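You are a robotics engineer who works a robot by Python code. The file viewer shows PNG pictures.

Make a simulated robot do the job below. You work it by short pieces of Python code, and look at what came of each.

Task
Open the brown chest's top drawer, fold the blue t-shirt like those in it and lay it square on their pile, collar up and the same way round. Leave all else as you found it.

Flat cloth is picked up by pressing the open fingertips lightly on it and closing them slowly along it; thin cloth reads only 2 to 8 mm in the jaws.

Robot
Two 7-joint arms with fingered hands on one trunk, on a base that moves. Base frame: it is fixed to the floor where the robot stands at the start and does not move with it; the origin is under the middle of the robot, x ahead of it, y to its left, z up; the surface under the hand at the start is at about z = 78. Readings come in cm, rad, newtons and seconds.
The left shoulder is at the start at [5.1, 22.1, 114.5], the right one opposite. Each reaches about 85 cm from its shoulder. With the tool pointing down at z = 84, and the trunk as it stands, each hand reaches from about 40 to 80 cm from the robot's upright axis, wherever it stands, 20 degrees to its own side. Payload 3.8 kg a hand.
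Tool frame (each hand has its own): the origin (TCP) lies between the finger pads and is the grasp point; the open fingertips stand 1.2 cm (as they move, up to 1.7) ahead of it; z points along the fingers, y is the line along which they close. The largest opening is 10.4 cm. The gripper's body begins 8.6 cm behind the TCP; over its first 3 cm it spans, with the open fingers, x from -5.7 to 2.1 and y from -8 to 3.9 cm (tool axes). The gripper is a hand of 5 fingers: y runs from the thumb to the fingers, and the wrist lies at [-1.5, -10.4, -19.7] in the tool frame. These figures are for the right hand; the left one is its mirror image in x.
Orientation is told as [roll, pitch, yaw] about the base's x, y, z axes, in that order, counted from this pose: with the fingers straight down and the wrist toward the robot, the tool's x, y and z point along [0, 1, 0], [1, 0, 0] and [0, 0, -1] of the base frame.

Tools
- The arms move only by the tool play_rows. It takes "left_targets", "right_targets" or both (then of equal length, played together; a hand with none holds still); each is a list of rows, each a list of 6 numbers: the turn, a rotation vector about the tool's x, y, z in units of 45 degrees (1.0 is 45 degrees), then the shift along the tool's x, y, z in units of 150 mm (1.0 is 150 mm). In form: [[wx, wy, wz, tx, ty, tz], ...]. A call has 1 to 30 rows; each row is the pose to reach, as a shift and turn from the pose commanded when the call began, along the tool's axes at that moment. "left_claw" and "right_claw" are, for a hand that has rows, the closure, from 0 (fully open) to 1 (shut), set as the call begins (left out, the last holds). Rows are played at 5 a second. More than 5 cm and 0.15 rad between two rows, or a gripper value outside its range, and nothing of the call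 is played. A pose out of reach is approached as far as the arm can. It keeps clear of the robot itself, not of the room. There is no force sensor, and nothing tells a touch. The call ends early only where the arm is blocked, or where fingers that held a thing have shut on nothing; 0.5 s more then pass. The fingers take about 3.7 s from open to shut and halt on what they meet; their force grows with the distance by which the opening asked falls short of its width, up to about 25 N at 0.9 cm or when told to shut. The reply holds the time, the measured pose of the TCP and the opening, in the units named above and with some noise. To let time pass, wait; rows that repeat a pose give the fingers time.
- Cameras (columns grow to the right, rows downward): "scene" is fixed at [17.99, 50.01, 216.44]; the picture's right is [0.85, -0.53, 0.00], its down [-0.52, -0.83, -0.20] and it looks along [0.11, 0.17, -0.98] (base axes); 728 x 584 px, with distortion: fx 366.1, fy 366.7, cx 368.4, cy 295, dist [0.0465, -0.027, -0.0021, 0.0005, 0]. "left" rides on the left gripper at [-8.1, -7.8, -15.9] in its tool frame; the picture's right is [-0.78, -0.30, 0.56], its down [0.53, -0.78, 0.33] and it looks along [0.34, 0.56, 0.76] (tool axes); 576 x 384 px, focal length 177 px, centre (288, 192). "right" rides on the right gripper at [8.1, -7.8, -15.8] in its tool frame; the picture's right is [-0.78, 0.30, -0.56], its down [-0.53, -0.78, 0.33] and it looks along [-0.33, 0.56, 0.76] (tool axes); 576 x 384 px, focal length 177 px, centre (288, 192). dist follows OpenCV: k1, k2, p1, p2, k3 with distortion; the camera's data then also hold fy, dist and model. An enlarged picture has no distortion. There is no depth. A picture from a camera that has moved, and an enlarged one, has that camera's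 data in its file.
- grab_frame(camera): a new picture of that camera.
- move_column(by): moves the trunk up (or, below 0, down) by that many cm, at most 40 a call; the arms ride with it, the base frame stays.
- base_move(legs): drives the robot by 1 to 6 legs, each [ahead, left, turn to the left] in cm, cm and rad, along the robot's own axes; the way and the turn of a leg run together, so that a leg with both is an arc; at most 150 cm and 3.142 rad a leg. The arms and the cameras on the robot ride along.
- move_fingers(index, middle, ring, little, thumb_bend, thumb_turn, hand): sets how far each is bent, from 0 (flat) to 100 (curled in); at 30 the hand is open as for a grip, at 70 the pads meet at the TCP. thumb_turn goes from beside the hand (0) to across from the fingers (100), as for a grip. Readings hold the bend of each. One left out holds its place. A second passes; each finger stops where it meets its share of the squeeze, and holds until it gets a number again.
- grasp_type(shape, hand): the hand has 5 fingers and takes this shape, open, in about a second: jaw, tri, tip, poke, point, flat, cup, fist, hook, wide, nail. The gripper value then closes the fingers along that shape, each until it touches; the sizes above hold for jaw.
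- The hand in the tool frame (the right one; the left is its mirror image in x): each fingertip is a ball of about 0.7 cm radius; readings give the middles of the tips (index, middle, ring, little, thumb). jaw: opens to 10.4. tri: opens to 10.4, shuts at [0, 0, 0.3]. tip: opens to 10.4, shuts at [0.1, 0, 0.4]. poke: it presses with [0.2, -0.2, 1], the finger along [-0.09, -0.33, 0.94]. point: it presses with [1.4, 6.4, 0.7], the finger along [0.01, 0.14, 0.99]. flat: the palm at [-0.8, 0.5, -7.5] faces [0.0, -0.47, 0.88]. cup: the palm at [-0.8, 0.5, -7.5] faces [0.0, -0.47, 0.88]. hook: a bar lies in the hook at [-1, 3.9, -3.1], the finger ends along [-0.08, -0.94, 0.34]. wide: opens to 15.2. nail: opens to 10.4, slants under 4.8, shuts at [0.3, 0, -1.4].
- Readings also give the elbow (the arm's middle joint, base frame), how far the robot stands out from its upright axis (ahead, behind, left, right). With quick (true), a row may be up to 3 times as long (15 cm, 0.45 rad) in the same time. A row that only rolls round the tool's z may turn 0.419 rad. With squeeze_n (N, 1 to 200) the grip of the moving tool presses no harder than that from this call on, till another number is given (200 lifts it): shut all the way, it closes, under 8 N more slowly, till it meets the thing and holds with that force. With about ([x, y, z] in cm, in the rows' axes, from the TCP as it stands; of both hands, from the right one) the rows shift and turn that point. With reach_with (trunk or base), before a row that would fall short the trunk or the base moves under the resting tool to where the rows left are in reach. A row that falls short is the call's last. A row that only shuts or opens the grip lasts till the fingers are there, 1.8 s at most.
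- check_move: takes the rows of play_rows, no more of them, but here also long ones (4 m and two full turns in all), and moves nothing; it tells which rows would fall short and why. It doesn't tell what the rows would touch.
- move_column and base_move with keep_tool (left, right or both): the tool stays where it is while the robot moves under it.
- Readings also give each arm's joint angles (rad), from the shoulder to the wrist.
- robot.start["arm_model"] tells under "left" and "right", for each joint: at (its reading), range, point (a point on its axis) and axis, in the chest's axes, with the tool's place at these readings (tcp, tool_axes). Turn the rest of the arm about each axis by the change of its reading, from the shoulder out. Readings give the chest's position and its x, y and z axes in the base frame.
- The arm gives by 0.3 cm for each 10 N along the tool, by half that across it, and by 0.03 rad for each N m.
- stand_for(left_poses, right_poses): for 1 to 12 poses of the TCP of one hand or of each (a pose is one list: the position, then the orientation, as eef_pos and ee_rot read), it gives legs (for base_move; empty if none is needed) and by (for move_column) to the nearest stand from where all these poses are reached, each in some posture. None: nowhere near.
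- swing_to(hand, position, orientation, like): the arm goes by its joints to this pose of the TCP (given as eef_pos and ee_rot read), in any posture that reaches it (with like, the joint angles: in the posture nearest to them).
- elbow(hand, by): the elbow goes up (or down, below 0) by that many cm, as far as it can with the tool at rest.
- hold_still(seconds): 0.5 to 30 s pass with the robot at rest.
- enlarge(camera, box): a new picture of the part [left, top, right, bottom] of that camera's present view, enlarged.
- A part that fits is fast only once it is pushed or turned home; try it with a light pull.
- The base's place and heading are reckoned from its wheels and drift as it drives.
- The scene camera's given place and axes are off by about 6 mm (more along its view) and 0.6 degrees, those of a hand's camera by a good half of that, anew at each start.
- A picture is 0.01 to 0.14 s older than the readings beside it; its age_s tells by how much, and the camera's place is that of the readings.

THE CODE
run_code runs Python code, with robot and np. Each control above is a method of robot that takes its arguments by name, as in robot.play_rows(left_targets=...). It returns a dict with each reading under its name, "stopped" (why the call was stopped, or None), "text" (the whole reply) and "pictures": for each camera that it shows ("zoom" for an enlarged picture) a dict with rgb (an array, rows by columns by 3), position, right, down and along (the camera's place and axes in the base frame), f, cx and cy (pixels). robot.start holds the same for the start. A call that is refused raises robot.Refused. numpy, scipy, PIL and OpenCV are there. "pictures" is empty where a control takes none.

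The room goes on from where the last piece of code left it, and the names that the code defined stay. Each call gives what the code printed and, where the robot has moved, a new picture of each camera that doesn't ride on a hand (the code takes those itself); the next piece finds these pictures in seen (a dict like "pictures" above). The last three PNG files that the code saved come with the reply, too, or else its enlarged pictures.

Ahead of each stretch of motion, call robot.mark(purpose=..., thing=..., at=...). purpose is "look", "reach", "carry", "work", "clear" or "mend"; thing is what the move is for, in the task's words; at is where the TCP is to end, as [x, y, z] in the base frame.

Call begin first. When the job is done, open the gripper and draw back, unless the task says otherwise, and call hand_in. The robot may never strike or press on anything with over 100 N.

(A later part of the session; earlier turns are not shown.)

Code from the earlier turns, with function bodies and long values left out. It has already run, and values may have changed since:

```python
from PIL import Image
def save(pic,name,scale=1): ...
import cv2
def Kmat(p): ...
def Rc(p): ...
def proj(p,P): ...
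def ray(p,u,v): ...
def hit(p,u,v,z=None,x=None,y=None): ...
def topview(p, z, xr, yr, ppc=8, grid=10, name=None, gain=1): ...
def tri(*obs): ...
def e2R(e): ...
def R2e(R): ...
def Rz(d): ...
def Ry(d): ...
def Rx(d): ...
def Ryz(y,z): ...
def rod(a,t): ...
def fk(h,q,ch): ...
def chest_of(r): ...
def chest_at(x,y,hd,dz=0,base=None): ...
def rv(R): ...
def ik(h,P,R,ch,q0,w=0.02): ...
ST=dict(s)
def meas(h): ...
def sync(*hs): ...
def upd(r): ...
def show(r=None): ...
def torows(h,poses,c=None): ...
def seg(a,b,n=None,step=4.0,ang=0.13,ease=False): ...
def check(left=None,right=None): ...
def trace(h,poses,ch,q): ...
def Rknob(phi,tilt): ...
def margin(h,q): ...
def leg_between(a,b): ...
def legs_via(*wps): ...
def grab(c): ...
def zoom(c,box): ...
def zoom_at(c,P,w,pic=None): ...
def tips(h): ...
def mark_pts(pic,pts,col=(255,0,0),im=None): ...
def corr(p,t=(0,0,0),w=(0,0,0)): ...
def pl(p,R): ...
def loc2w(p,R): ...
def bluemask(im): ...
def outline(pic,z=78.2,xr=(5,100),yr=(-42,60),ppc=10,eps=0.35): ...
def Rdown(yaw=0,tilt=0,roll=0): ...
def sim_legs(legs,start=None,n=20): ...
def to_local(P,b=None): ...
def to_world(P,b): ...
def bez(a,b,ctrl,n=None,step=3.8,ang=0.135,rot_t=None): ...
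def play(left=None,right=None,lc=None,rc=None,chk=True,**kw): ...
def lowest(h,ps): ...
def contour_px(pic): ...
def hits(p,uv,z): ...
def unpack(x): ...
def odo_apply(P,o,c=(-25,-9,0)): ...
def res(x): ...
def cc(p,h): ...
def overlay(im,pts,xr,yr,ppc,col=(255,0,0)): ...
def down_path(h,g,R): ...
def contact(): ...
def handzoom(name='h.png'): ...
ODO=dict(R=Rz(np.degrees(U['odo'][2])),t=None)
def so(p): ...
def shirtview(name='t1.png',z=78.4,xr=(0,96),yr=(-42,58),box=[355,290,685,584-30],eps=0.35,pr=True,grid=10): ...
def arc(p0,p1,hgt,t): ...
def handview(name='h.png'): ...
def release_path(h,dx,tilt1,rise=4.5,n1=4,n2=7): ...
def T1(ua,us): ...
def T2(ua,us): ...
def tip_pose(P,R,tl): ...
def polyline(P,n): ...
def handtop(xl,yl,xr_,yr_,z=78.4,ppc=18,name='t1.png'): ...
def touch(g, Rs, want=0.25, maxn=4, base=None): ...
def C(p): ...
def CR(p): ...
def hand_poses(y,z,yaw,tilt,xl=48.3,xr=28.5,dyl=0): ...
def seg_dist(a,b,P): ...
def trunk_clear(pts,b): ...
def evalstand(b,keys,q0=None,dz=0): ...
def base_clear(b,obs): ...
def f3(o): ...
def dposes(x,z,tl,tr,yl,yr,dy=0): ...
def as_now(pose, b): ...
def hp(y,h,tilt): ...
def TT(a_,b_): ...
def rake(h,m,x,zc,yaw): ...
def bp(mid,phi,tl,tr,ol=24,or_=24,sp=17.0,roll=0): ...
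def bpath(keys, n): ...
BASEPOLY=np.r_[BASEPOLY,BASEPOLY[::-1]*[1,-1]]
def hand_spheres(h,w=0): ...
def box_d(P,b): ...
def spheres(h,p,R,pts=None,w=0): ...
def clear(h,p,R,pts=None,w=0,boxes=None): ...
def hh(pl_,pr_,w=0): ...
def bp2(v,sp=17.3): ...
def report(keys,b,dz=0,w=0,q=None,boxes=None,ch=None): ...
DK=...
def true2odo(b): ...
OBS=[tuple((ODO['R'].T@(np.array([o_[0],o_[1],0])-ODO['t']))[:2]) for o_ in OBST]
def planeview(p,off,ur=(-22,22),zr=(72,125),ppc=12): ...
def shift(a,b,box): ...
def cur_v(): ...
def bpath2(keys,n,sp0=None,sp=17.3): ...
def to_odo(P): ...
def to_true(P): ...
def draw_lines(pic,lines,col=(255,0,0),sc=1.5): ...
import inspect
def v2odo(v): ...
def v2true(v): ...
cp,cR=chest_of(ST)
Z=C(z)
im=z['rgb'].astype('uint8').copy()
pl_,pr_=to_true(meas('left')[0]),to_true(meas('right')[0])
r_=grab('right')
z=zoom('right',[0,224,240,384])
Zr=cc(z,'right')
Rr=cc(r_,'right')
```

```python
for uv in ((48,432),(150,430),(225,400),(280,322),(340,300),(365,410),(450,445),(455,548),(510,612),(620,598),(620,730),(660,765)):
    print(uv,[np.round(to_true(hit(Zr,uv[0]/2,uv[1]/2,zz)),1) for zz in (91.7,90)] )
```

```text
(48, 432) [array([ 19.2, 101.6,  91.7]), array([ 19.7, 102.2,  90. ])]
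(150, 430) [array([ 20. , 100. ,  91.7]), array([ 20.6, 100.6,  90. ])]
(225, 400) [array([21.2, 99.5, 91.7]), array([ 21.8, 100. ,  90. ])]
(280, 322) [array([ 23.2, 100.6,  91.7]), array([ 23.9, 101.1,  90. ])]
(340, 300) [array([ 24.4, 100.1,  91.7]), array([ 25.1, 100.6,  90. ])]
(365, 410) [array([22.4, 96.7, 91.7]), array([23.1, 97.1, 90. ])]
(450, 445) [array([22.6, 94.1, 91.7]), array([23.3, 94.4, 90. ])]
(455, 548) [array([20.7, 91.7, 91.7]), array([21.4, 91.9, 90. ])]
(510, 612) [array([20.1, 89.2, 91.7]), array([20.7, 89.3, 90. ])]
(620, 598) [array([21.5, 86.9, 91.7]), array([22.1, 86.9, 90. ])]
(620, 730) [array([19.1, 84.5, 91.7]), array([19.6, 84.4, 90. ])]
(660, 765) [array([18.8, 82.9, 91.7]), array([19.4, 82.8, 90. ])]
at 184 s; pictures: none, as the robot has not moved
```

```python
b_true=to_true([*ST['robot x, y, heading'][:2],0]);hd_true=np.degrees(ST['robot x, y, heading'][2])+0.35;print(b_true,hd_true)
def ch_shift(dx,dy,dh,dz):
    cp,cR=chest_of(ST);cp=to_true(cp);cR=ODO['R']@cR
    return Rz(dh)@(cp-b_true)+b_true+[dx,dy,dz],Rz(dh)@cR
DK2=[[36,106,119,0,48,42,16,18,0,0],[48,109.5,110,0,50,45,16,18,0,0],[50.5,110,103.5,0,52,45,16,18,0,0],[44,109.2,97.7,0,50,36,16,18,0,0],[36,107.8,89.5,0,46,26,14,12,0,0],[29,107.6,82.5,0,44,18,14,6,0,0],[23,107.8,76.5,0,42,12,14,3,0,0],[16.5,109.3,71.8,0,42,10,14,3,0,0],[11,109.3,71,0,42,10,14,3,0,0]]
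for a in ((2.5,0,0,-5),(2.5,0,2,-7),(3,0,0,-9),(3,0,2.5,-9)):
    print(a,base_clear((b_true[0]+a[0],b_true[1]+a[1],hd_true+a[2]),OBS))
    report([v2true(cur_v()[0])+np.r_[a[0],a[1],np.zeros(8)]]+DK2,None,ch=ch_shift(*a))
print(base_clear((b_true[0],b_true[1],hd_true),OBS), base_clear((-23.6,54,11.4),OBS));print(BASEPOLY)
```

```text
[-27.04975868  66.21251262   0.        ] 19.486790357369497
(2.5, 0, 0, -5) 2.8
[ 26.1  91.1 124.1] hh 1.1 | l err 0.0 j4 0.49 top 17.0 | r err 0.0 j1 0.30 panel 39.8
[ 36 106 119] hh -0.3 | l err 0.0 j4 0.99 top 16.8 | r err 0.0 j2 0.39 panel 34.4
[ 48.  109.5 110. ] hh -0.3 | l err 0.0 j4 0.80 top 19.3 | r err 0.0 j2 0.10 panel 26.5
[ 50.5 110.  103.5] hh -0.1 | l err 0.0 j4 0.52 top 16.2 | r err 1.2 j2 0.02 panel 20.7
[ 44.  109.2  97.7] hh 0.6 | l err 0.0 j2 0.94 top 11.0 | r err 0.0 j2 0.24 panel 15.3
[ 36.  107.8  89.5] hh 1.2 | l err 0.0 j4 1.05 top 4.5 | r err 0.0 j2 0.27 panel 7.4
[ 29.  107.6  82.5] hh 2.9 | l err 0.0 j4 0.88 top 1.6 | r err 0.0 j2 0.19 panel 2.3
[ 23.  107.8  76.5] hh 4.1 | l err 0.0 j4 0.83 top 1.6 | r err 0.0 j2 0.12 panel 1.9
[ 16.5 109.3  71.8] hh 4.7 | l err 0.0 j4 0.83 rail 1.6 | r err 0.0 j2 0.02 panel 3.1
[ 11.  109.3  71. ] hh 4.7 | l err 0.0 j4 0.74 rail 1.8 | r err 0.1 j2 0.02 panel 3.1
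(2.5, 0, 2, -7) 2.5
[ 26.1  91.1 124.1] hh 1.1 | l err 0.0 j4 0.55 top 16.2 | r err 0.0 j1 0.28 panel 39.8
[ 36 106 119] hh -0.3 | l err 0.0 j4 1.06 top 16.2 | r err 0.0 j2 0.43 panel 34.4
[ 48.  109.5 110. ] hh -0.3 | l err 0.0 j4 0.70 top 19.7 | r err 0.0 j2 0.18 panel 26.5
[ 50.5 110.  103.5] hh -0.1 | l err 0.0 j4 0.37 top 16.2 | r err 0.3 j2 0.03 panel 20.7
[ 44.  109.2  97.7] hh 0.6 | l err 0.0 j2 0.90 top 11.0 | r err 0.0 j2 0.27 panel 15.3
[ 36.  107.8  89.5] hh 1.2 | l err 0.0 j4 1.06 top 4.5 | r err 0.0 j2 0.27 panel 7.4
[ 29.  107.6  82.5] hh 2.9 | l err 0.0 j4 0.87 top 1.6 | r err 0.0 j2 0.20 panel 2.3
[ 23.  107.8  76.5] hh 4.1 | l err 0.0 j4 0.80 top 1.6 | r err 0.0 j2 0.12 panel 1.9
[ 16.5 109.3  71.8] hh 4.7 | l err 0.0 j4 0.79 rail 1.6 | r err 0.0 j2 0.02 panel 3.1
[ 11.  109.3  71. ] hh 4.7 | l err 0.0 j4 0.70 rail 1.8 | r err 0.0 j2 0.02 panel 3.1
(3, 0, 0, -9) 2.4
[ 26.6  91.1 124.1] hh 1.1 | l err 0.0 j4 0.57 top 15.2 | r err 0.0 j1 0.28 panel 39.8
[ 36 106 119] hh -0.3 | l err 0.0 j4 1.04 top 14.9 | r err 0.0 j2 0.37 panel 34.4
[ 48.  109.5 110. ] hh -0.3 | l err 0.0 j4 0.80 top 17.4 | r err 0.0 j2 0.08 panel 26.5
[ 50.5 110.  103.5] hh -0.1 | l err 0.0 j4 0.60 top 16.2 | r err 1.0 j2 0.02 panel 20.7
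[ 44.  109.2  97.7] hh 0.6 | l err 0.0 j2 0.99 top 9.2 | r err 0.0 j2 0.26 panel 15.3
[ 36.  107.8  89.5] hh 1.2 | l err 0.0 j4 0.97 top 4.5 | r err 0.0 j2 0.29 panel 7.4
[ 29.  107.6  82.5] hh 2.9 | l err 0.0 j4 0.79 top 1.6 | r err 0.0 j2 0.21 panel 2.3
[ 23.  107.8  76.5] hh 4.1 | l err 0.0 j4 0.71 top 1.6 | r err 0.0 j2 0.14 panel 1.9
[ 16.5 109.3  71.8] hh 4.7 | l err 0.0 j4 0.70 rail 1.6 | r err 0.0 j2 0.03 panel 3.1
[ 11.  109.3  71. ] hh 4.7 | l err 0.0 j4 0.61 rail 1.8 | r err 0.0 j2 0.02 panel 3.1
(3, 0, 2.5, -9) 1.9
[ 26.6  91.1 124.1] hh 1.1 | l err 0.0 j4 0.60 top 15.5 | r err 0.0 j1 0.26 panel 39.8
[ 36 106 119] hh -0.3 | l err 0.0 j4 1.08 top 15.4 | r err 0.0 j2 0.43 panel 34.4
[ 48.  109.5 110. ] hh -0.3 | l err 0.0 j4 0.70 top 18.8 | r err 0.0 j2 0.21 panel 26.5
[ 50.5 110.  103.5] hh -0.1 | l err 0.0 j4 0.43 top 16.2 | r err 0.0 j2 0.09 panel 20.7
[ 44.  109.2  97.7] hh 0.6 | l err 0.0 j2 0.90 top 10.1 | r err 0.0 j2 0.29 panel 15.3
[ 36.  107.8  89.5] hh 1.2 | l err 0.0 j4 1.02 top 4.5 | r err 0.0 j2 0.30 panel 7.4
[ 29.  107.6  82.5] hh 2.9 | l err 0.0 j4 0.83 top 1.6 | r err 0.0 j2 0.22 panel 2.3
[ 23.  107.8  76.5] hh 4.1 | l err 0.0 j4 0.74 top 1.6 | r err 0.0 j2 0.14 panel 1.9
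[ 16.5 109.3  71.8] hh 4.7 | l err 0.0 j4 0.73 rail 1.6 | r err 0.0 j2 0.02 panel 3.1
[ 11.  109.3  71. ] hh 4.7 | l err 0.0 j4 0.63 rail 1.8 | r err 0.0 j2 0.02 panel 3.1
5.2 5.8
[[ 23.5   0. ]
 [ 23.3  14. ]
 [ 21.   22. ]
 [ 17.   27.5]
 [ 11.   29. ]
 [  0.   26. ]
 [-15.   19. ]
 [-30.   10. ]
 [-34.    0. ]
 [-34.   -0. ]
 [-30.  -10. ]
 [-15.  -19. ]
 [  0.  -26. ]
 [ 11.  -29. ]
 [ 17.  -27.5]
 [ 21.  -22. ]
 [ 23.3 -14. ]
 [ 23.5  -0. ]]
at 184 s; pictures: none, as the robot has not moved
```

```python
q0={h:np.array(ST[h+'_joint angles']) for h in('left','right')}
for dz in (0,-6):
  ch=ch_shift(0,0,0,dz)
  qq=report(DK2[:2],None,ch=ch)
  for x in (49,50):
    print('dz',dz,'x',x)
    for tl,ol in ((52,10),(52,16),(58,10),(58,16),(64,14)):
        P=bp2([x,109.8,103.3,0,tl,45,ol,20,0,0]);q,e,a=ik('left',*P[0],ch,qq['left']);print('  L',tl,ol,round(e+20*a,2),round(q[3],2),end=';')
    print()
    for tr,or_ in ((40,28),(45,24),(45,30),(45,36),(52,24),(52,30)):
        P=bp2([x,109.8,103.3,0,58,tr,14,or_,0,0]);q,e,a=ik('right',*P[1],ch,qq['right']);print('  R',tr,or_,round(e+20*a,2),np.round(q[[1,3]],2),'hh',round(hh(*P),1),end=';')
    print()
```

```text
[ 36 106 119] hh -0.3 | l err 0.0 j4 1.04 top 20.0 | r err 0.0 j2 0.39 panel 34.4
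[ 48.  109.5 110. ] hh -0.3 | l err 0.0 j4 0.54 top 22.6 | r err 0.8 j2 0.02 panel 26.5
dz 0 x 49
  L 52 10 1.03 0.2;  L 52 16 0.26 0.2;  L 58 10 1.09 0.19;  L 58 16 0.31 0.19;  L 64 14 0.97 0.19;
  R 40 28 1.28 [-0.32  0.19] hh 3.3;  R 45 24 1.08 [-0.35  0.19] hh 1.8;  R 45 30 0.48 [-0.32  0.19] hh 3.1;  R 45 36 0.26 [-0.28  0.19] hh 4.5;  R 52 24 0.65 [-0.36  0.19] hh 1.0;  R 52 30 0.03 [-0.33  0.19] hh 2.5;
dz 0 x 50
  L 52 10 2.09 0.19;  L 52 16 1.31 0.19;  L 58 10 2.14 0.19;  L 58 16 1.35 0.19;  L 64 14 2.03 0.19;
  R 40 28 2.15 [-0.31  0.19] hh 3.3;  R 45 24 1.93 [-0.34  0.19] hh 1.8;  R 45 30 1.35 [-0.31  0.19] hh 3.1;  R 45 36 1.14 [-0.27  0.19] hh 4.5;  R 52 24 1.48 [-0.35  0.19] hh 1.0;  R 52 30 0.85 [-0.32  0.19] hh 2.5;
[ 36 106 119] hh -0.3 | l err 0.0 j4 1.12 top 17.2 | r err 0.0 j2 0.37 panel 34.4
[ 48.  109.5 110. ] hh -0.3 | l err 0.0 j4 0.49 panel 21.6 | r err 1.4 j2 0.02 panel 26.5
dz -6 x 49
  L 52 10 0.51 0.22;  L 52 16 0.03 0.37;  L 58 10 0.3 0.21;  L 58 16 0.01 0.42;  L 64 14 0.02 0.3;
  R 40 28 1.33 [-0.32  0.19] hh 3.3;  R 45 24 0.93 [-0.35  0.19] hh 1.8;  R 45 30 0.33 [-0.32  0.19] hh 3.1;  R 45 36 0.12 [-0.27  0.22] hh 4.5;  R 52 24 0.19 [-0.37  0.19] hh 1.0;  R 52 30 0.29 [-0.38  0.07] hh 2.5;
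dz -6 x 50
  L 52 10 1.58 0.2;  L 52 16 0.84 0.21;  L 58 10 1.37 0.2;  L 58 16 0.59 0.2;  L 64 14 0.98 0.19;
  R 40 28 2.2 [-0.31  0.19] hh 3.3;  R 45 24 1.78 [-0.34  0.19] hh 1.8;  R 45 30 1.21 [-0.31  0.19] hh 3.1;  R 45 36 1.02 [-0.27  0.19] hh 4.5;  R 52 24 1.04 [-0.35  0.19] hh 1.0;  R 52 30 0.43 [-0.32  0.19] hh 2.5;
at 184 s; pictures: none, as the robot has not moved
```

```python
z=zoom('scene',[200,290,380,434]);Z=C(z);k=728/1092
for zz in (80,88,95):
    P=np.array([hit(Z,u*k,v*k,zz)[:2] for u,v in ((80,392),(160,412),(250,468),(330,545),(385,630),(408,720))])
    A=np.c_[2*P,np.ones(len(P))];s=np.linalg.lstsq(A,(P**2).sum(1),rcond=None)[0];print(zz,s[:2],np.sqrt(s[2]+s[0]**2+s[1]**2),'ymax',P[:,1].max())
DK3=[[36,105,120,0,51,39,13,19,0,0],[48.5,109.3,112,0,54,44,14,24,0,0],[51.3,109.8,103.6,0,54,45,15,26,0,0],[44.5,109.2,97.9,0,50,36,15,20,0,0],[36,107.8,89.5,0,46,26,14,12,0,0],[29,107.6,82.5,0,44,18,14,6,0,0],[23,107.8,76.5,0,42,12,14,4,0,0],[16.5,109.3,71.8,0,42,10,14,5,0,0],[11,109.3,71,0,42,10,14,5,0,0]]
for sh in ((2.8,0,0),(2.8,0,-6)):
    ks=[cur_v()[0]]+[v2odo(np.array(v,float)-np.r_[sh,np.zeros(7)]) for v in DK3]
    L,R,V=bpath2(ks,30);print(sh,check(L,R))
    report([v2true(cur_v()[0])+np.r_[sh,np.zeros(7)]]+DK3,None,ch=ch_shift(sh[0],sh[1],0,sh[2]))
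```

```text
80 [-45.5377254   65.37518676] 26.427812707885835 ymax 85.12888724708127
88 [-41.84344117  64.47882606] 24.885165331661124 ymax 83.07946122467642
95 [-38.61094247  63.69451044] 23.535348877500983 ymax 81.28621345507219
(2.8, 0, 0) right hand would fall short: row 29, 30 (row 29: the arm would meet the robot's body; short by 2.0 cm and 0.0 rad; the last pose is in reach with the trunk moved by -5.0 cm; with reach_with the robot looks for a place from which the rows are in reach)
left fingertips at the last pose, as now bent (base frame): [[8.7, 116.3, 70.5], [8.3, 118.3, 70.5], [7.3, 119.6, 70.7], [6.3, 120.8, 71.7], [7.2, 116.8, 69.6]]
right fingertips at the last pose, as now bent (base frame): [[8.4, 100.1, 70.9], [8.3, 98.9, 70.9], [8.0, 96.7, 71.2], [8.1, 95.2, 72.5], [6.6, 100.0, 70.8]]
[ 26.4  91.1 124.1] hh 1.1 | l err 0.0 j4 0.40 top 19.8 | r err 0.0 j1 0.34 panel 39.8
[ 36 105 120] hh 0.3 | l err 0.0 j4 0.89 top 19.1 | r err 0.0 j2 0.45 panel 35.3
[ 48.5 109.3 112. ] hh 1.2 | l err 0.0 j4 0.82 top 21.4 | r err 0.0 j2 0.22 panel 28.3
[ 51.3 109.8 103.6] hh 1.5 | l err 0.0 j4 0.32 top 16.3 | r err 0.4 j2 0.05 panel 20.5
[ 44.5 109.2  97.9] hh 0.7 | l err 0.0 j2 0.89 top 11.2 | r err 0.0 j2 0.20 panel 15.4
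[ 36.  107.8  89.5] hh 1.2 | l err 0.0 j2 1.02 top 4.5 | r err 0.0 j2 0.18 panel 7.4
[ 29.  107.6  82.5] hh 2.9 | l err 0.0 j4 0.99 top 1.6 | r err 0.0 j2 0.10 panel 2.3
[ 23.  107.8  76.5] hh 4.0 | l err 0.0 j4 0.96 top 1.6 | r err 0.0 j2 0.03 panel 1.9
[ 16.5 109.3  71.8] hh 4.5 | l err 0.0 j4 0.99 rail 1.6 | r err 0.1 j2 0.02 panel 3.0
[ 11.  109.3  71. ] hh 4.5 | l err 0.0 j4 0.91 rail 1.8 | r err 0.4 j2 0.02 panel 3.0
(2.8, 0, -6) every row is in reach
left fingertips at the last pose, as now bent (base frame): [[8.7, 116.3, 76.5], [8.3, 118.4, 76.4], [7.3, 119.6, 76.7], [6.3, 120.9, 77.6], [7.2, 116.8, 75.6]]
right fingertips at the last pose, as now bent (base frame): [[8.4, 100.1, 76.9], [8.3, 98.9, 76.9], [8.0, 96.7, 77.2], [8.1, 95.2, 78.5], [6.6, 100.0, 76.8]]
[ 26.4  91.1 118.1] hh 1.1 | l err 0.0 j4 0.40 top 14.0 | r err 0.0 j1 0.34 panel 33.9
[ 36 105 120] hh 0.3 | l err 0.0 j4 0.97 top 16.0 | r err 0.0 j2 0.42 panel 35.3
[ 48.5 109.3 112. ] hh 1.2 | l err 0.0 j4 0.79 top 19.1 | r err 0.0 j2 0.18 panel 28.3
[ 51.3 109.8 103.6] hh 1.5 | l err 0.0 j4 0.46 top 16.3 | r err 0.3 j2 0.05 panel 20.5
[ 44.5 109.2  97.9] hh 0.7 | l err 0.0 j2 0.96 top 11.1 | r err 0.0 j2 0.22 panel 15.4
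[ 36.  107.8  89.5] hh 1.2 | l err 0.0 j4 1.02 top 4.5 | r err 0.0 j2 0.21 panel 7.4
[ 29.  107.6  82.5] hh 2.9 | l err 0.0 j4 0.85 top 1.6 | r err 0.0 j2 0.14 panel 2.3
[ 23.  107.8  76.5] hh 4.0 | l err 0.0 j4 0.79 top 1.6 | r err 0.0 j2 0.07 panel 1.9
[ 16.5 109.3  71.8] hh 4.5 | l err 0.0 j4 0.79 rail 1.6 | r err 0.0 j2 0.02 panel 3.0
[ 11.  109.3  71. ] hh 4.5 | l err 0.0 j4 0.71 rail 1.8 | r err 0.0 j2 0.02 panel 3.0
at 184 s; pictures: scene, 434_zoom.png
```

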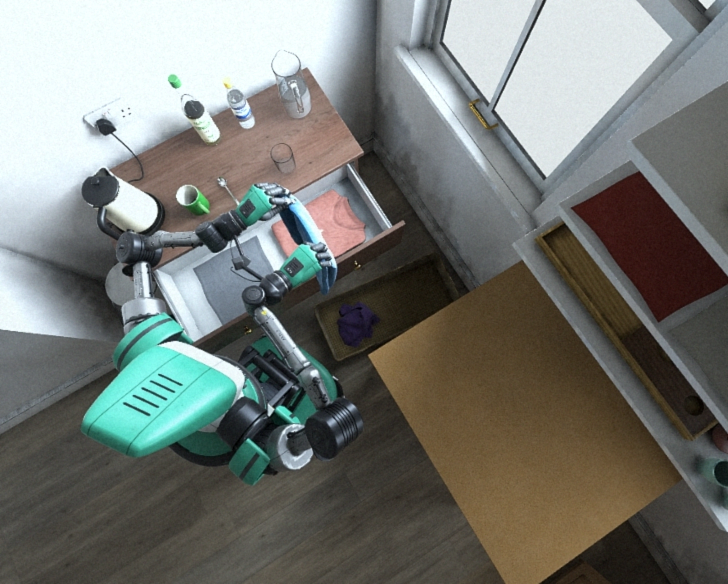

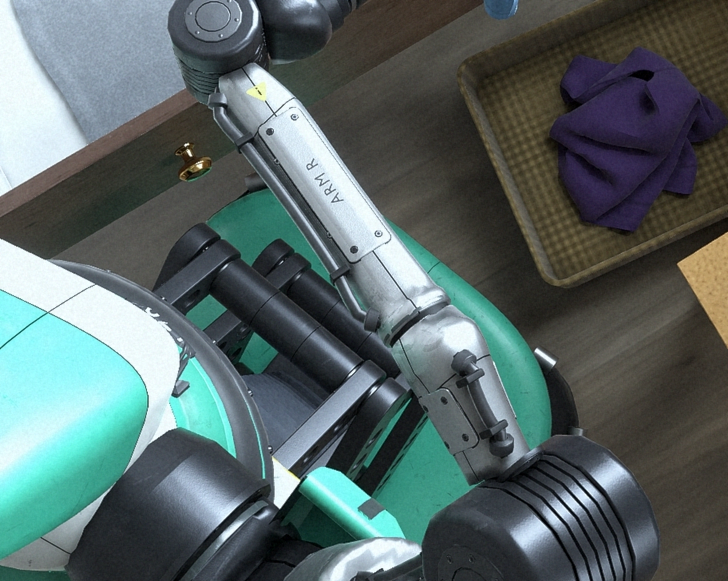

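```python
robot.mark(purpose='carry',thing='blue t-shirt',at=[float(a) for a in to_odo([48.5,109.3,112])])
r=upd(robot.base_move(legs=[[2.64,-0.93,0]]));sync();print(r['stopped'],ST['robot x, y, heading'],cur_v())
if r['stopped'] is None:
    v0,sp=cur_v()
    ks=[v0,v2odo([36,104,122.5,0,52,39,12,19,0,0]),v2odo([48.5,109.3,118,0,54,44,14,24,0,0])]
    L,R,V=bpath2(ks,14,sp)
    L2,R2=L,R
    t=check(L,R);print(t[:200])
    if t.startswith('every row is in reach'):
        r=play(L,R);print(r['stopped'],cur_v())
        if r['stopped'] is None:
            r=upd(robot.move_column(by=-6));print(r['text'][:600]);sync();print(v2true(cur_v()[0]),cur_v()[1])
z=zoom('scene',[265,160,415,280]);Image.fromarray(z['rgb'].astype('uint8')).resize((1092,876),Image.LANCZOS).save('z1.png')
l=grab('left');r_=grab('right')
Image.fromarray(np.vstack([l['rgb'],r_['rgb']]).astype('uint8')).resize((1008,1344)).save('h.png')
```

```text
stopped in leg 1: the robot was blocked; the commanded pose is now the measured one [-25.58, 64.96, 0.33] (array([ 24.705     ,  89.945     , 124.055     ,  -4.3478436 ,
        51.90997624,  34.89312972,   8.12936505,  16.15077418,
         0.        ,   0.        ]), np.float64(17.279728007118635))
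at 190 s; pictures: scene, z1.png, h.png
```

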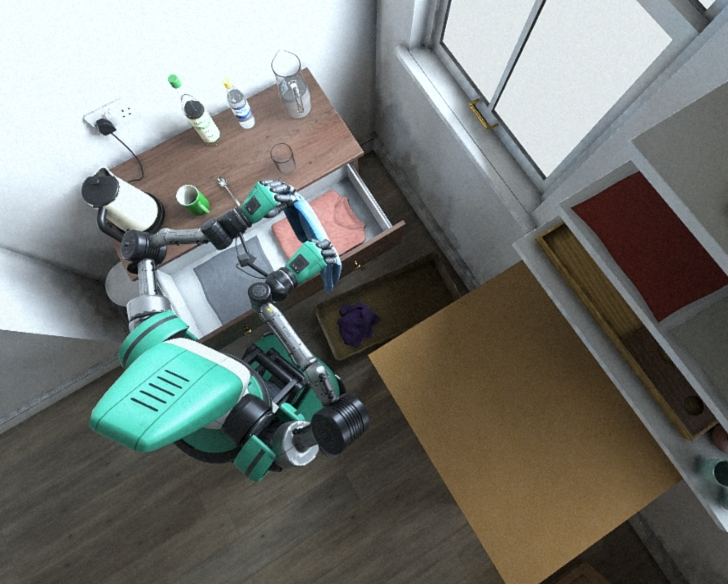

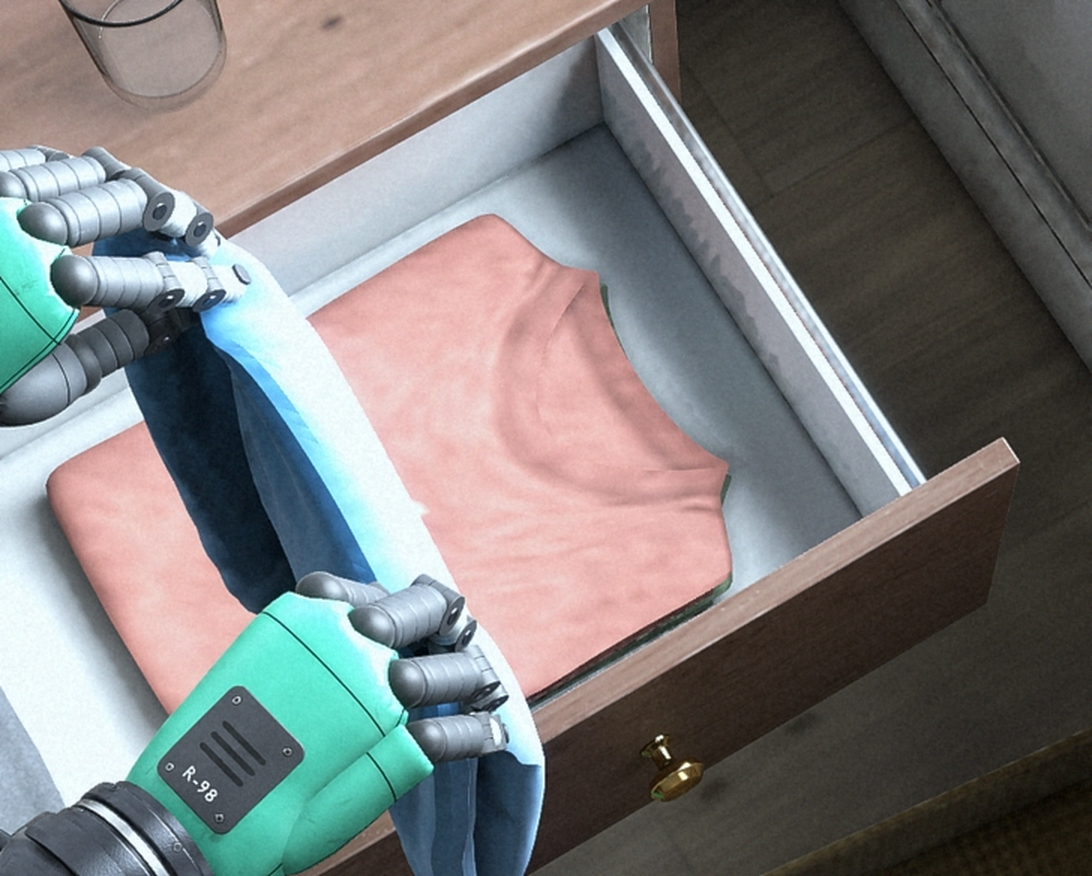

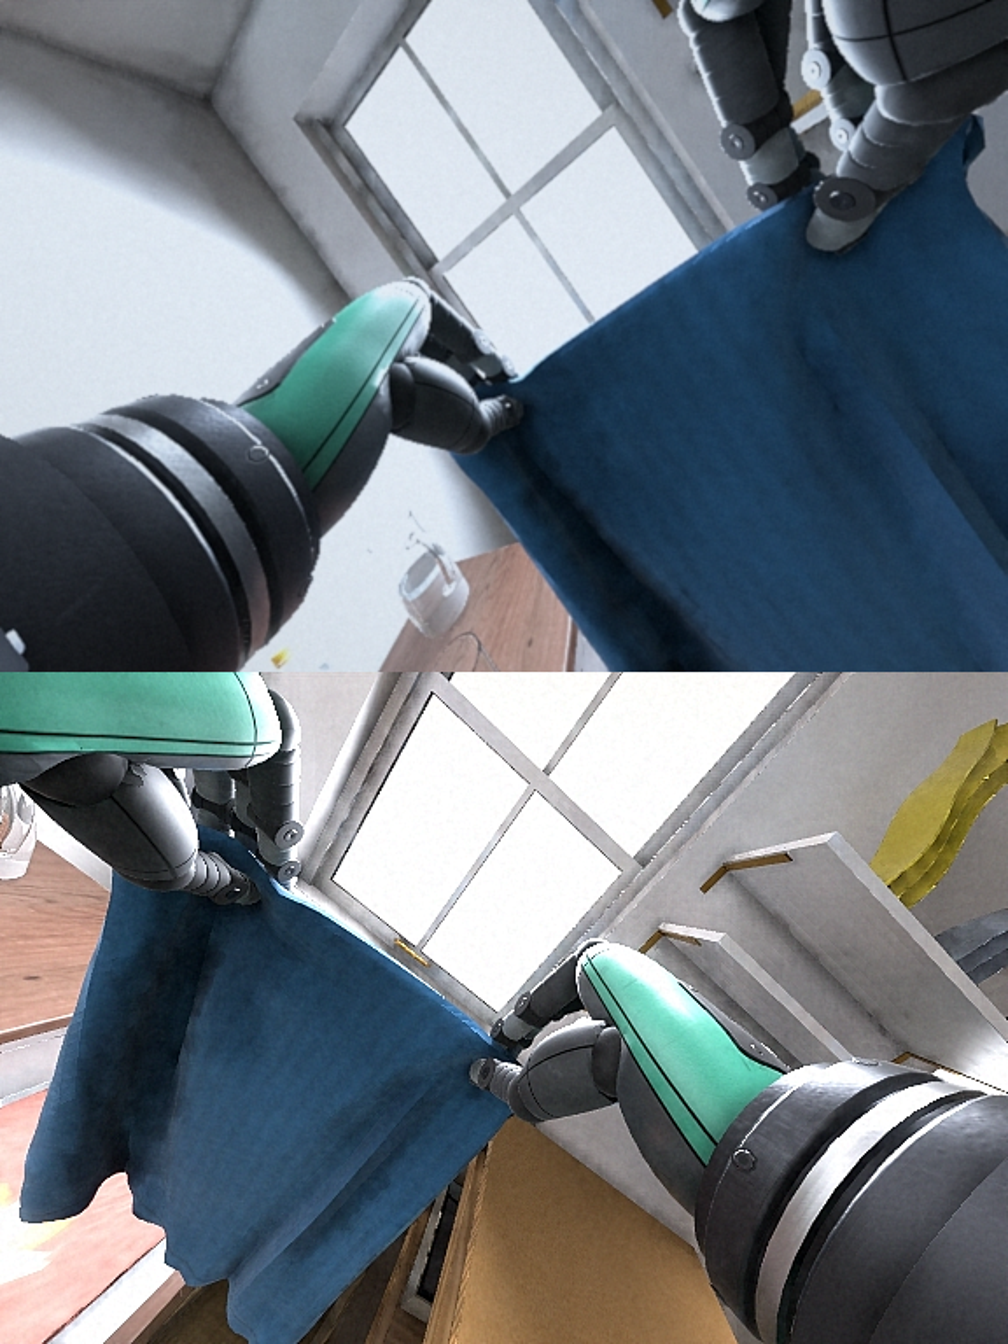

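```python
print(r['text'])
Zold=Z
z=zoom('scene',[200,290,380,434]);Z=C(z)
Image.fromarray(np.hstack([Zold['rgb'],z['rgb']]).astype('uint8')).save('z1.png')
a=Zold['rgb'].astype('float32').mean(2);b=z['rgb'].astype('float32').mean(2)
for nm,(x0,y0,x1,y1) in (('basket',(450,20,700,290)),('knob',(140,120,230,200)),('basketcorner',(520,230,620,300))):
    print(nm,cv2.phaseCorrelate(np.ascontiguousarray(a[y0:y1,x0:x1]),np.ascontiguousarray(b[y0:y1,x0:x1])))
```

```text
clock: 187.6
left_eef_pos: [25.36, 98.56, 123.82]
left_ee_rot: [0.0, -0.906, 0.066]
left_grip_width: 0.0
left_shape: jaw
left_bend: [68.0, 70.0, 71.0, 72.0, 67.0, 100.0]
left_fingertips: [[-0.63, 0.34, 0.49], [1.46, 0.44, 0.62], [2.77, 0.09, 0.05], [4.25, 0.17, -1.23], [0.13, -1.13, 0.32]]
left_joint angles: [1.4, 1.014, -0.789, 2.115, 0.59, -0.941, 0.887]
left_elbow: [-19.59, 115.41, 111.19]
right_eef_pos: [24.05, 81.33, 124.29]
right_ee_rot: [0.0, -0.609, 0.206]
right_grip_width: 0.0
right_shape: jaw
right_bend: [67.0, 70.0, 71.0, 72.0, 67.0, 99.0]
right_fingertips: [[0.64, 0.57, 0.51], [-0.66, 0.42, 0.5], [-2.74, 0.05, 0.1], [-4.37, 0.24, -1.25], [0.66, -1.2, 0.38]]
right_joint angles: [2.623, 0.41, -1.84, 1.916, 1.126, -1.433, 1.646]
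right_elbow: [5.89, 42.91, 136.1]
trunk travel left (down, up): [-22.3, 23.3]
robot x, y, heading: [-25.58, 64.96, 0.33]
stands out: [61.0, 34.0, 54.0, 37.0]
chest position: [-24.58, 65.42, 115.05]
chest axes: [[0.9367, 0.3194, -0.1438], [-0.3228, 0.9465, -0.0003], [0.136, 0.0467, 0.9896]]
stopped in leg 1: the robot was blocked; the commanded pose is now the measured one
basket ((0.7121378462909291, -0.6855732263063601), 0.6935277097348813)
knob ((-0.0626869935698835, 0.04162115264001187), 0.8693924692935414)
basketcorner ((0.78232128739117, -0.8212448396256988), 0.7969830000400543)
at 190 s; pictures: z1.png
```

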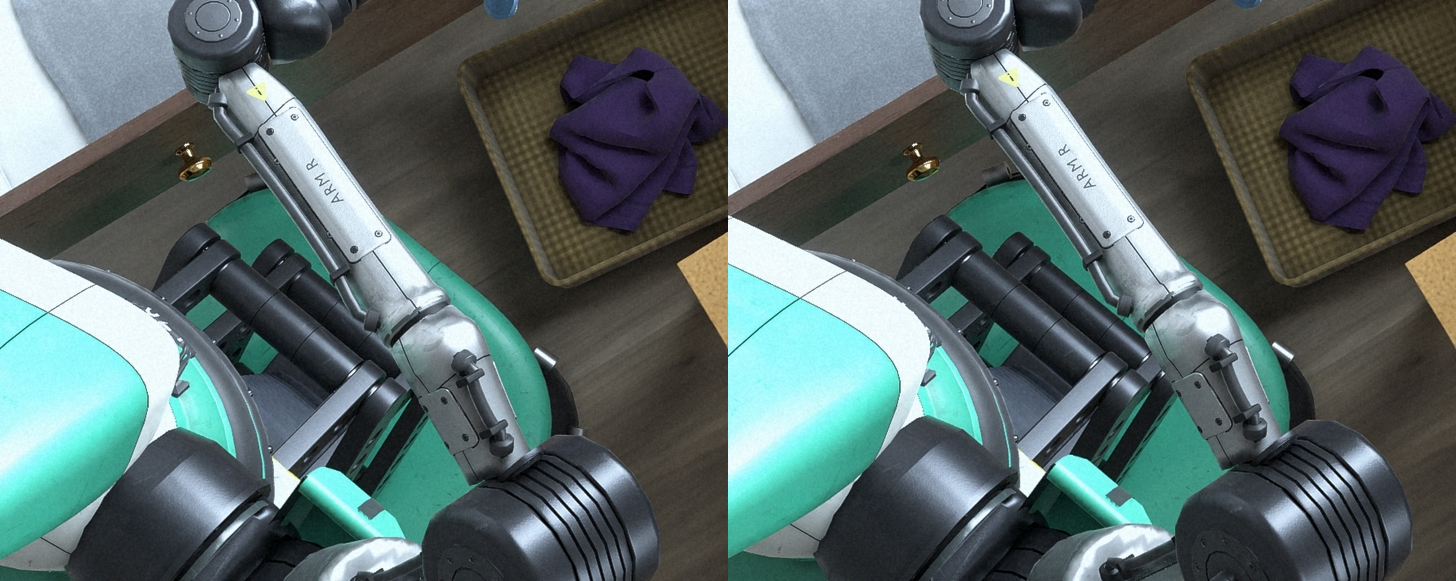

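```python
sync()
for x0,orr in ((50.4,28),(50.0,28),(49.7,28)):
    DK3=[[36,104,122.5-6,0,52,39,12,19,0,0],[47.5,109.3,112,0,54,45,14,25,0,0],[x0,109.7,103.6,0,55,47,16,orr,0,0],[43.5,109.2,97.9,0,50,37,15,21,0,0],[35.5,107.8,89.5,0,46,26,14,12,0,0],[29,107.6,82.5,0,44,18,14,6,0,0],[23,107.8,76.5,0,42,12,14,4,0,0],[16.5,109.3,71.8,0,42,10,14,5,0,0],[11,109.3,71,0,42,10,14,5,0,0]]
    sh=(0,0,-6)
    ks=[cur_v()[0]]+[v2odo(np.array(v,float)-np.r_[sh,np.zeros(7)]) for v in DK3]
    P=[bp2(v) for v in ks[1:]];print(x0,check([p[0] for p in P],[p[1] for p in P]).split('\n')[0])
report(DK3,None,ch=ch_shift(0,0,0,-6));
```

```text
50.4 every row is in reach
50.0 every row is in reach
49.7 every row is in reach
[ 36.  104.  116.5] hh 0.6 | l err 0.0 j4 0.95 top 14.5 | r err 0.0 j2 0.48 panel 31.7
[ 47.5 109.3 112. ] hh 1.3 | l err 0.0 j4 0.77 top 19.4 | r err 0.0 j2 0.21 panel 28.3
[ 49.7 109.7 103.6] hh 1.9 | l err 0.0 j4 0.56 top 16.3 | r err 0.0 j2 0.18 panel 20.3
[ 43.5 109.2  97.9] hh 0.7 | l err 0.0 j2 0.94 top 11.2 | r err 0.0 j2 0.25 panel 15.4
[ 35.5 107.8  89.5] hh 1.2 | l err 0.0 j4 1.05 top 4.5 | r err 0.0 j2 0.22 panel 7.4
[ 29.  107.6  82.5] hh 2.9 | l err 0.0 j4 0.89 top 1.6 | r err 0.0 j2 0.15 panel 2.3
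[ 23.  107.8  76.5] hh 4.0 | l err 0.0 j4 0.82 top 1.6 | r err 0.0 j2 0.09 panel 1.9
[ 16.5 109.3  71.8] hh 4.5 | l err 0.0 j4 0.81 rail 1.6 | r err 0.0 j2 0.02 panel 3.0
[ 11.  109.3  71. ] hh 4.5 | l err 0.0 j4 0.72 rail 1.8 | r err 0.0 j2 0.02 panel 3.0
at 190 s; pictures: scene
```

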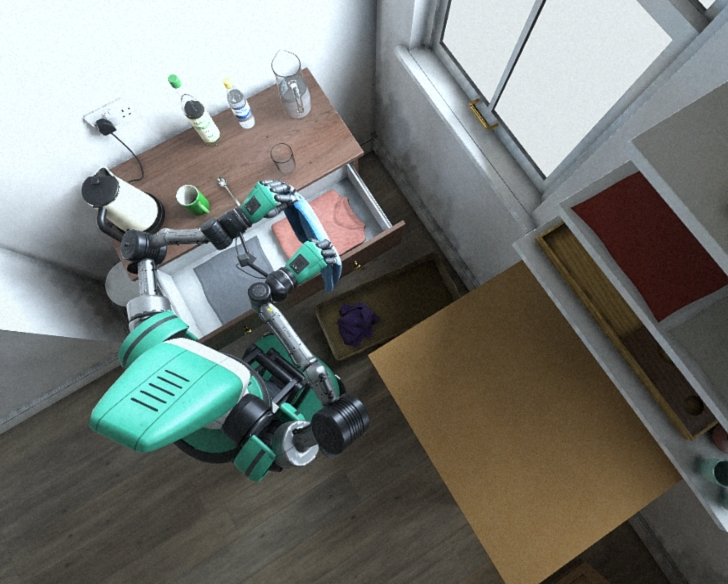

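```python
robot.mark(purpose='carry',thing='blue t-shirt',at=[float(a) for a in to_odo([47.5,109.3,112])])
v0,sp=cur_v()
ks=[v0,v2odo([36,104,122.5,0,52,39,12,19,0,0]),v2odo([47.5,109.3,118,0,54,45,14,25,0,0])]
L,R,V=bpath2(ks,14,sp)
print([round(hh(a,b),1) for a,b in zip(L,R)])
r=play(L,R);print(r['stopped'],cur_v())
if r['stopped'] is None:
    r=upd(robot.move_column(by=-6));print(r['text'][:1500]);sync();print(v2true(cur_v()[0]),cur_v()[1])
z=zoom('scene',[280,130,430,250]);Z=C(z);Image.fromarray(z['rgb'].astype('uint8')).resize((1092,876),Image.LANCZOS).save('z1.png')
l=grab('left');r_=grab('right')
Image.fromarray(np.vstack([l['rgb'],r_['rgb']]).astype('uint8')).resize((1008,1344)).save('h.png')
```

```text
[np.float64(1.0), np.float64(0.9), np.float64(0.8), np.float64(0.7), np.float64(0.7), np.float64(0.6), np.float64(0.6), np.float64(0.6), np.float64(0.6), np.float64(0.6), np.float64(0.7), np.float64(0.9), np.float64(1.1), np.float64(1.3)]
None (array([ 47.18949046, 107.89494137, 118.        ,  -0.34720176,
        54.        ,  45.        ,  14.        ,  25.        ,
         0.        ,   0.        ]), np.float64(17.300000000000004))
clock: 195.4
left_eef_pos: [47.03, 116.53, 112.05]
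left_ee_rot: [-0.004, -0.946, 0.246]
left_grip_width: 0.0
left_shape: jaw
left_bend: [68.0, 70.0, 71.0, 72.0, 67.0, 100.0]
left_fingertips: [[-0.63, 0.34, 0.49], [1.46, 0.44, 0.62], [2.77, 0.09, 0.05], [4.25, 0.17, -1.23], [0.31, -1.23, 0.26]]
left_joint angles: [1.456, 0.407, -0.499, 1.011, 0.49, -0.496, 0.19]
left_elbow: [-3.99, 106.51, 101.21]
right_eef_pos: [47.04, 99.1, 112.5]
right_ee_rot: [-0.004, -0.784, 0.43]
right_grip_width: 0.0
right_shape: jaw
right_bend: [66.0, 70.0, 71.0, 72.0, 67.0, 99.0]
right_fingertips: [[0.49, 0.63, 0.56], [-0.66, 0.42, 0.5], [-2.74, 0.05, 0.1], [-4.37, 0.24, -1.25], [0.66, -1.2, 0.38]]
right_joint angles: [1.695, -0.175, -0.836, 0.803, -0.026, -0.89, 0.845]
right_elbow: [12.91, 62.41, 106.9]
trunk travel left (down, up): [-16.3, 29.3]
robot x, y, heading: [-25.58, 64.94, 0.33]
stands out: [87.0, 34.0, 40.0, 36.0]
chest position: [-22.49, 66.07, 108.66]
chest axes: [[0.9228, 0.3148, -0.2223], [-0.3229, 0.9464, -0.0001], [0.2103, 0.0718, 0.975]]
[ 47.34599681 109.21912392 112.275        0.38007369  54.20180742
  44.91989114  14.06188983  24.60431326   0.           0.        ] 17.4300028686171
at 197 s; pictures: scene, z1.png, h.png
```

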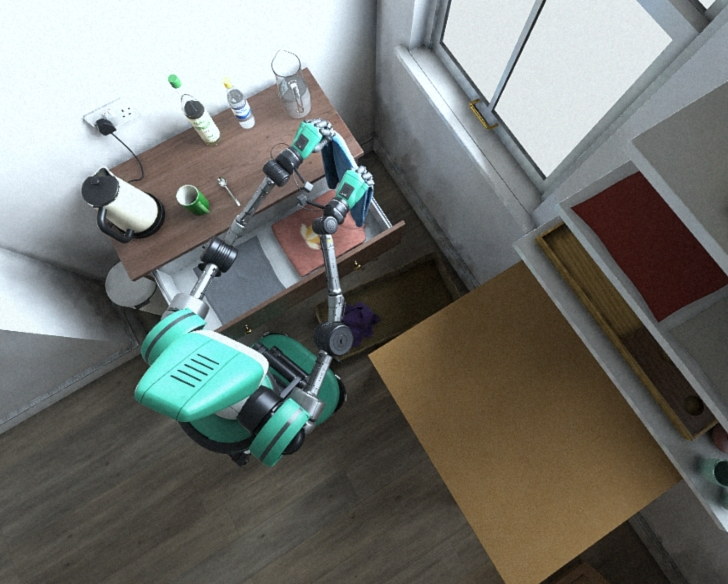

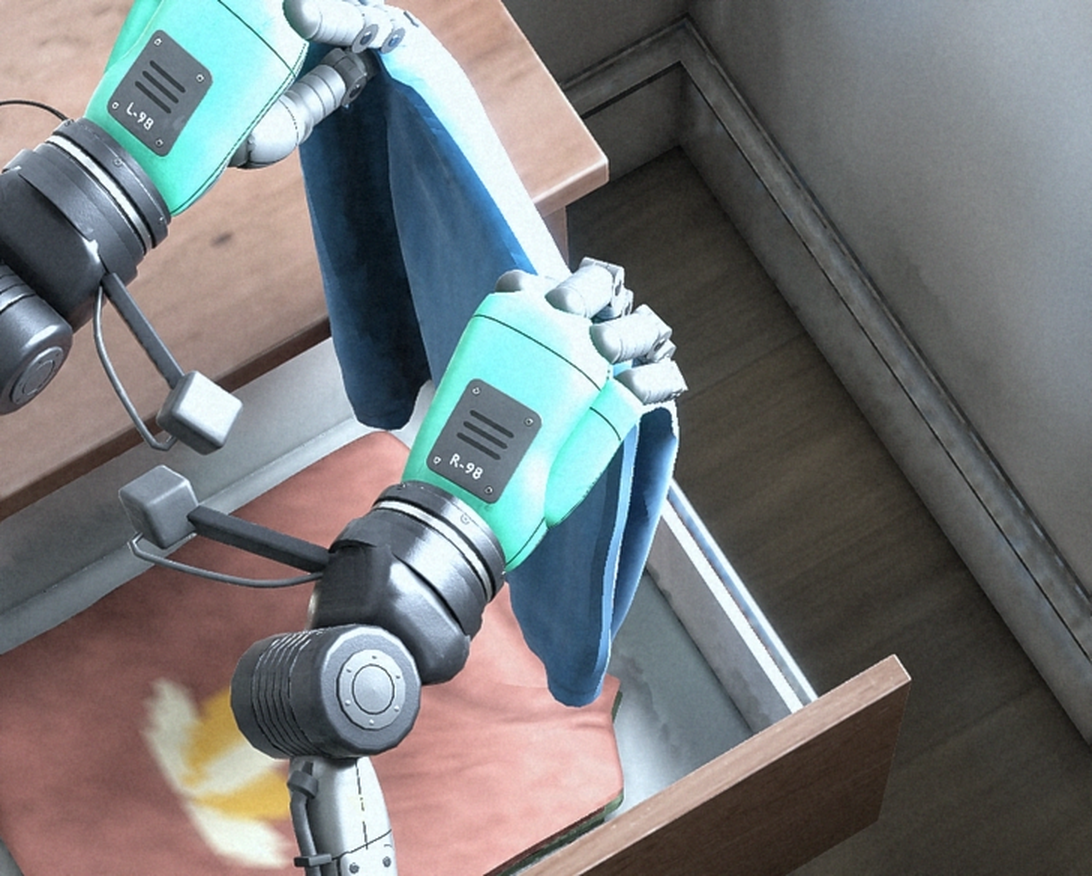

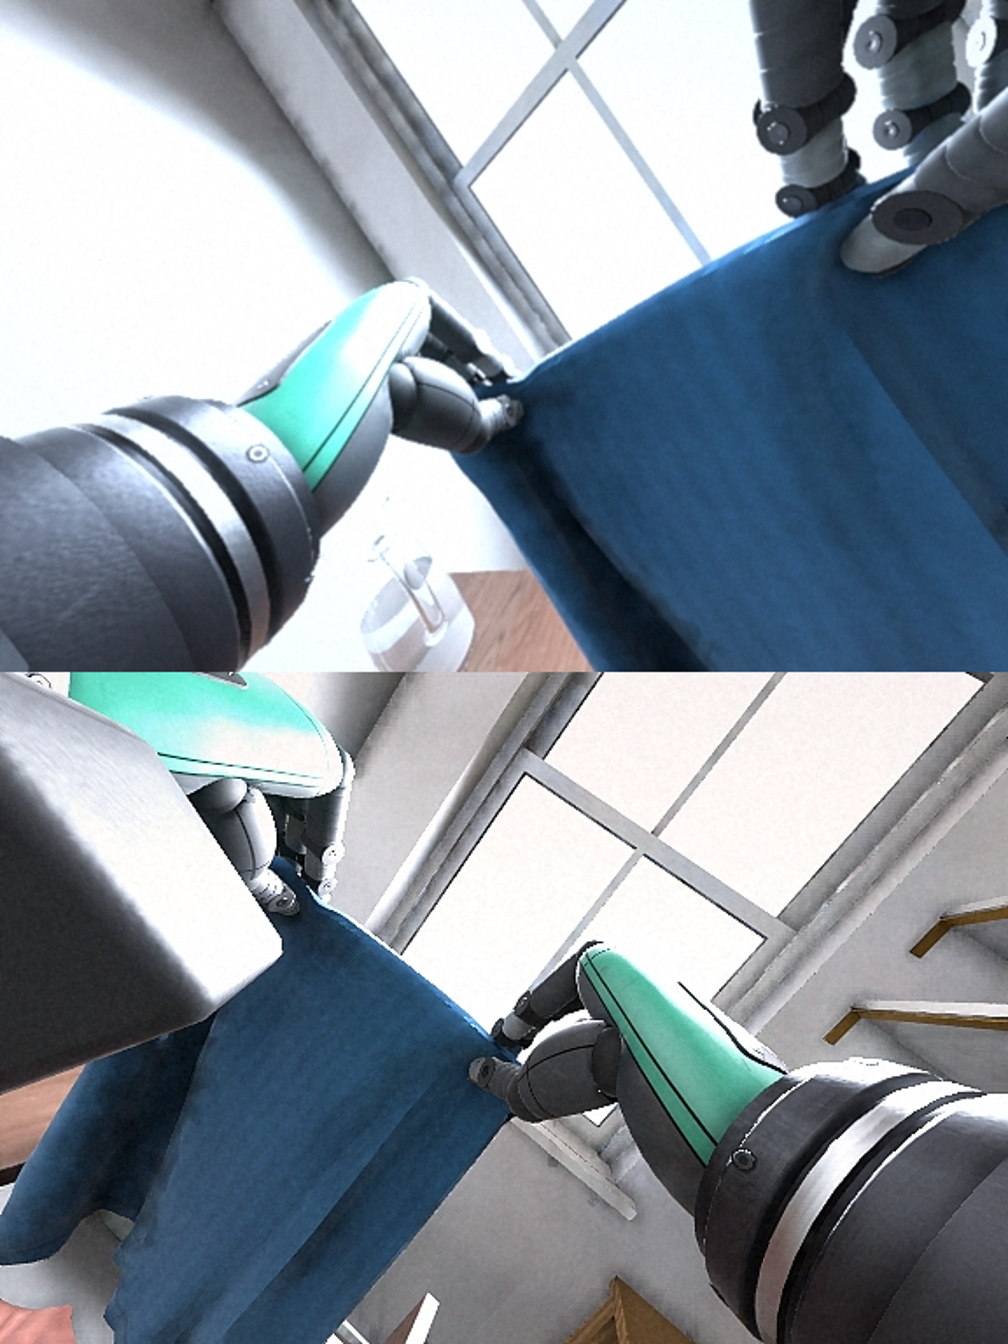

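```python
k=728/1092
for nm,(u,v) in (('Lcorner',(358,420)),('L2',(405,425)),('ripple',(430,382)),('R',(560,703)),('R2',(598,698)),('R3',(520,635))):
    print(nm,np.round(hit(Z,u*k,v*k,79.8),1))
topview(Z,79.8,(30,65),(88,130),ppc=22,grid=5,name='t1.png')
for x0 in (53,52.5,52,51.5):
    DK3=[[x0,109.7,104.2,0,55,47,16,28,0,0],[44.5,109.2,98.2,0,50,37,15,21,0,0],[35.5,107.8,89.5,0,46,26,14,12,0,0],[29,107.6,82.5,0,44,18,14,6,0,0],[23,107.8,76.5,0,42,12,14,4,0,0],[16.5,109.3,71.8,0,42,10,14,5,0,0],[11,109.3,71,0,42,10,14,5,0,0]]
    P=[bp2(v2odo(v)) for v in DK3];print(x0,check([p[0] for p in P],[p[1] for p in P]).split('\n')[0])
report(DK3,None,ch=ch_shift(0,0,0,0));
```

```text
Lcorner [ 42.2 119.7  79.8]
L2 [ 44.2 118.   79.8]
ripple [ 46.8 119.5  79.8]
R [43.  99.5 79.8]
R2 [44.9 98.6 79.8]
R3 [ 43.2 104.   79.8]
53 every row is in reach
52.5 every row is in reach
52 every row is in reach
51.5 every row is in reach
[ 51.5 109.7 104.2] hh 1.9 | l err 0.0 j4 0.63 panel 15.2 | r err 0.0 j2 0.20 panel 20.9
[ 44.5 109.2  98.2] hh 0.7 | l err 0.0 j2 0.84 top 10.6 | r err 0.0 j2 0.24 panel 15.7
[ 35.5 107.8  89.5] hh 1.2 | l err 0.0 j4 0.93 top 4.5 | r err 0.0 j2 0.22 panel 7.4
[ 29.  107.6  82.5] hh 2.9 | l err 0.0 j4 0.79 top 1.6 | r err 0.0 j2 0.15 panel 2.3
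[ 23.  107.8  76.5] hh 4.0 | l err 0.0 j4 0.73 top 1.6 | r err 0.0 j2 0.11 panel 1.9
[ 16.5 109.3  71.8] hh 4.5 | l err 0.0 j4 0.73 rail 1.6 | r err 0.0 j2 0.05 panel 2.4
[ 11.  109.3  71. ] hh 4.5 | l err 0.0 j4 0.65 rail 1.8 | r err 0.0 j2 0.02 panel 1.5
at 197 s; pictures: scene, t1.png
```

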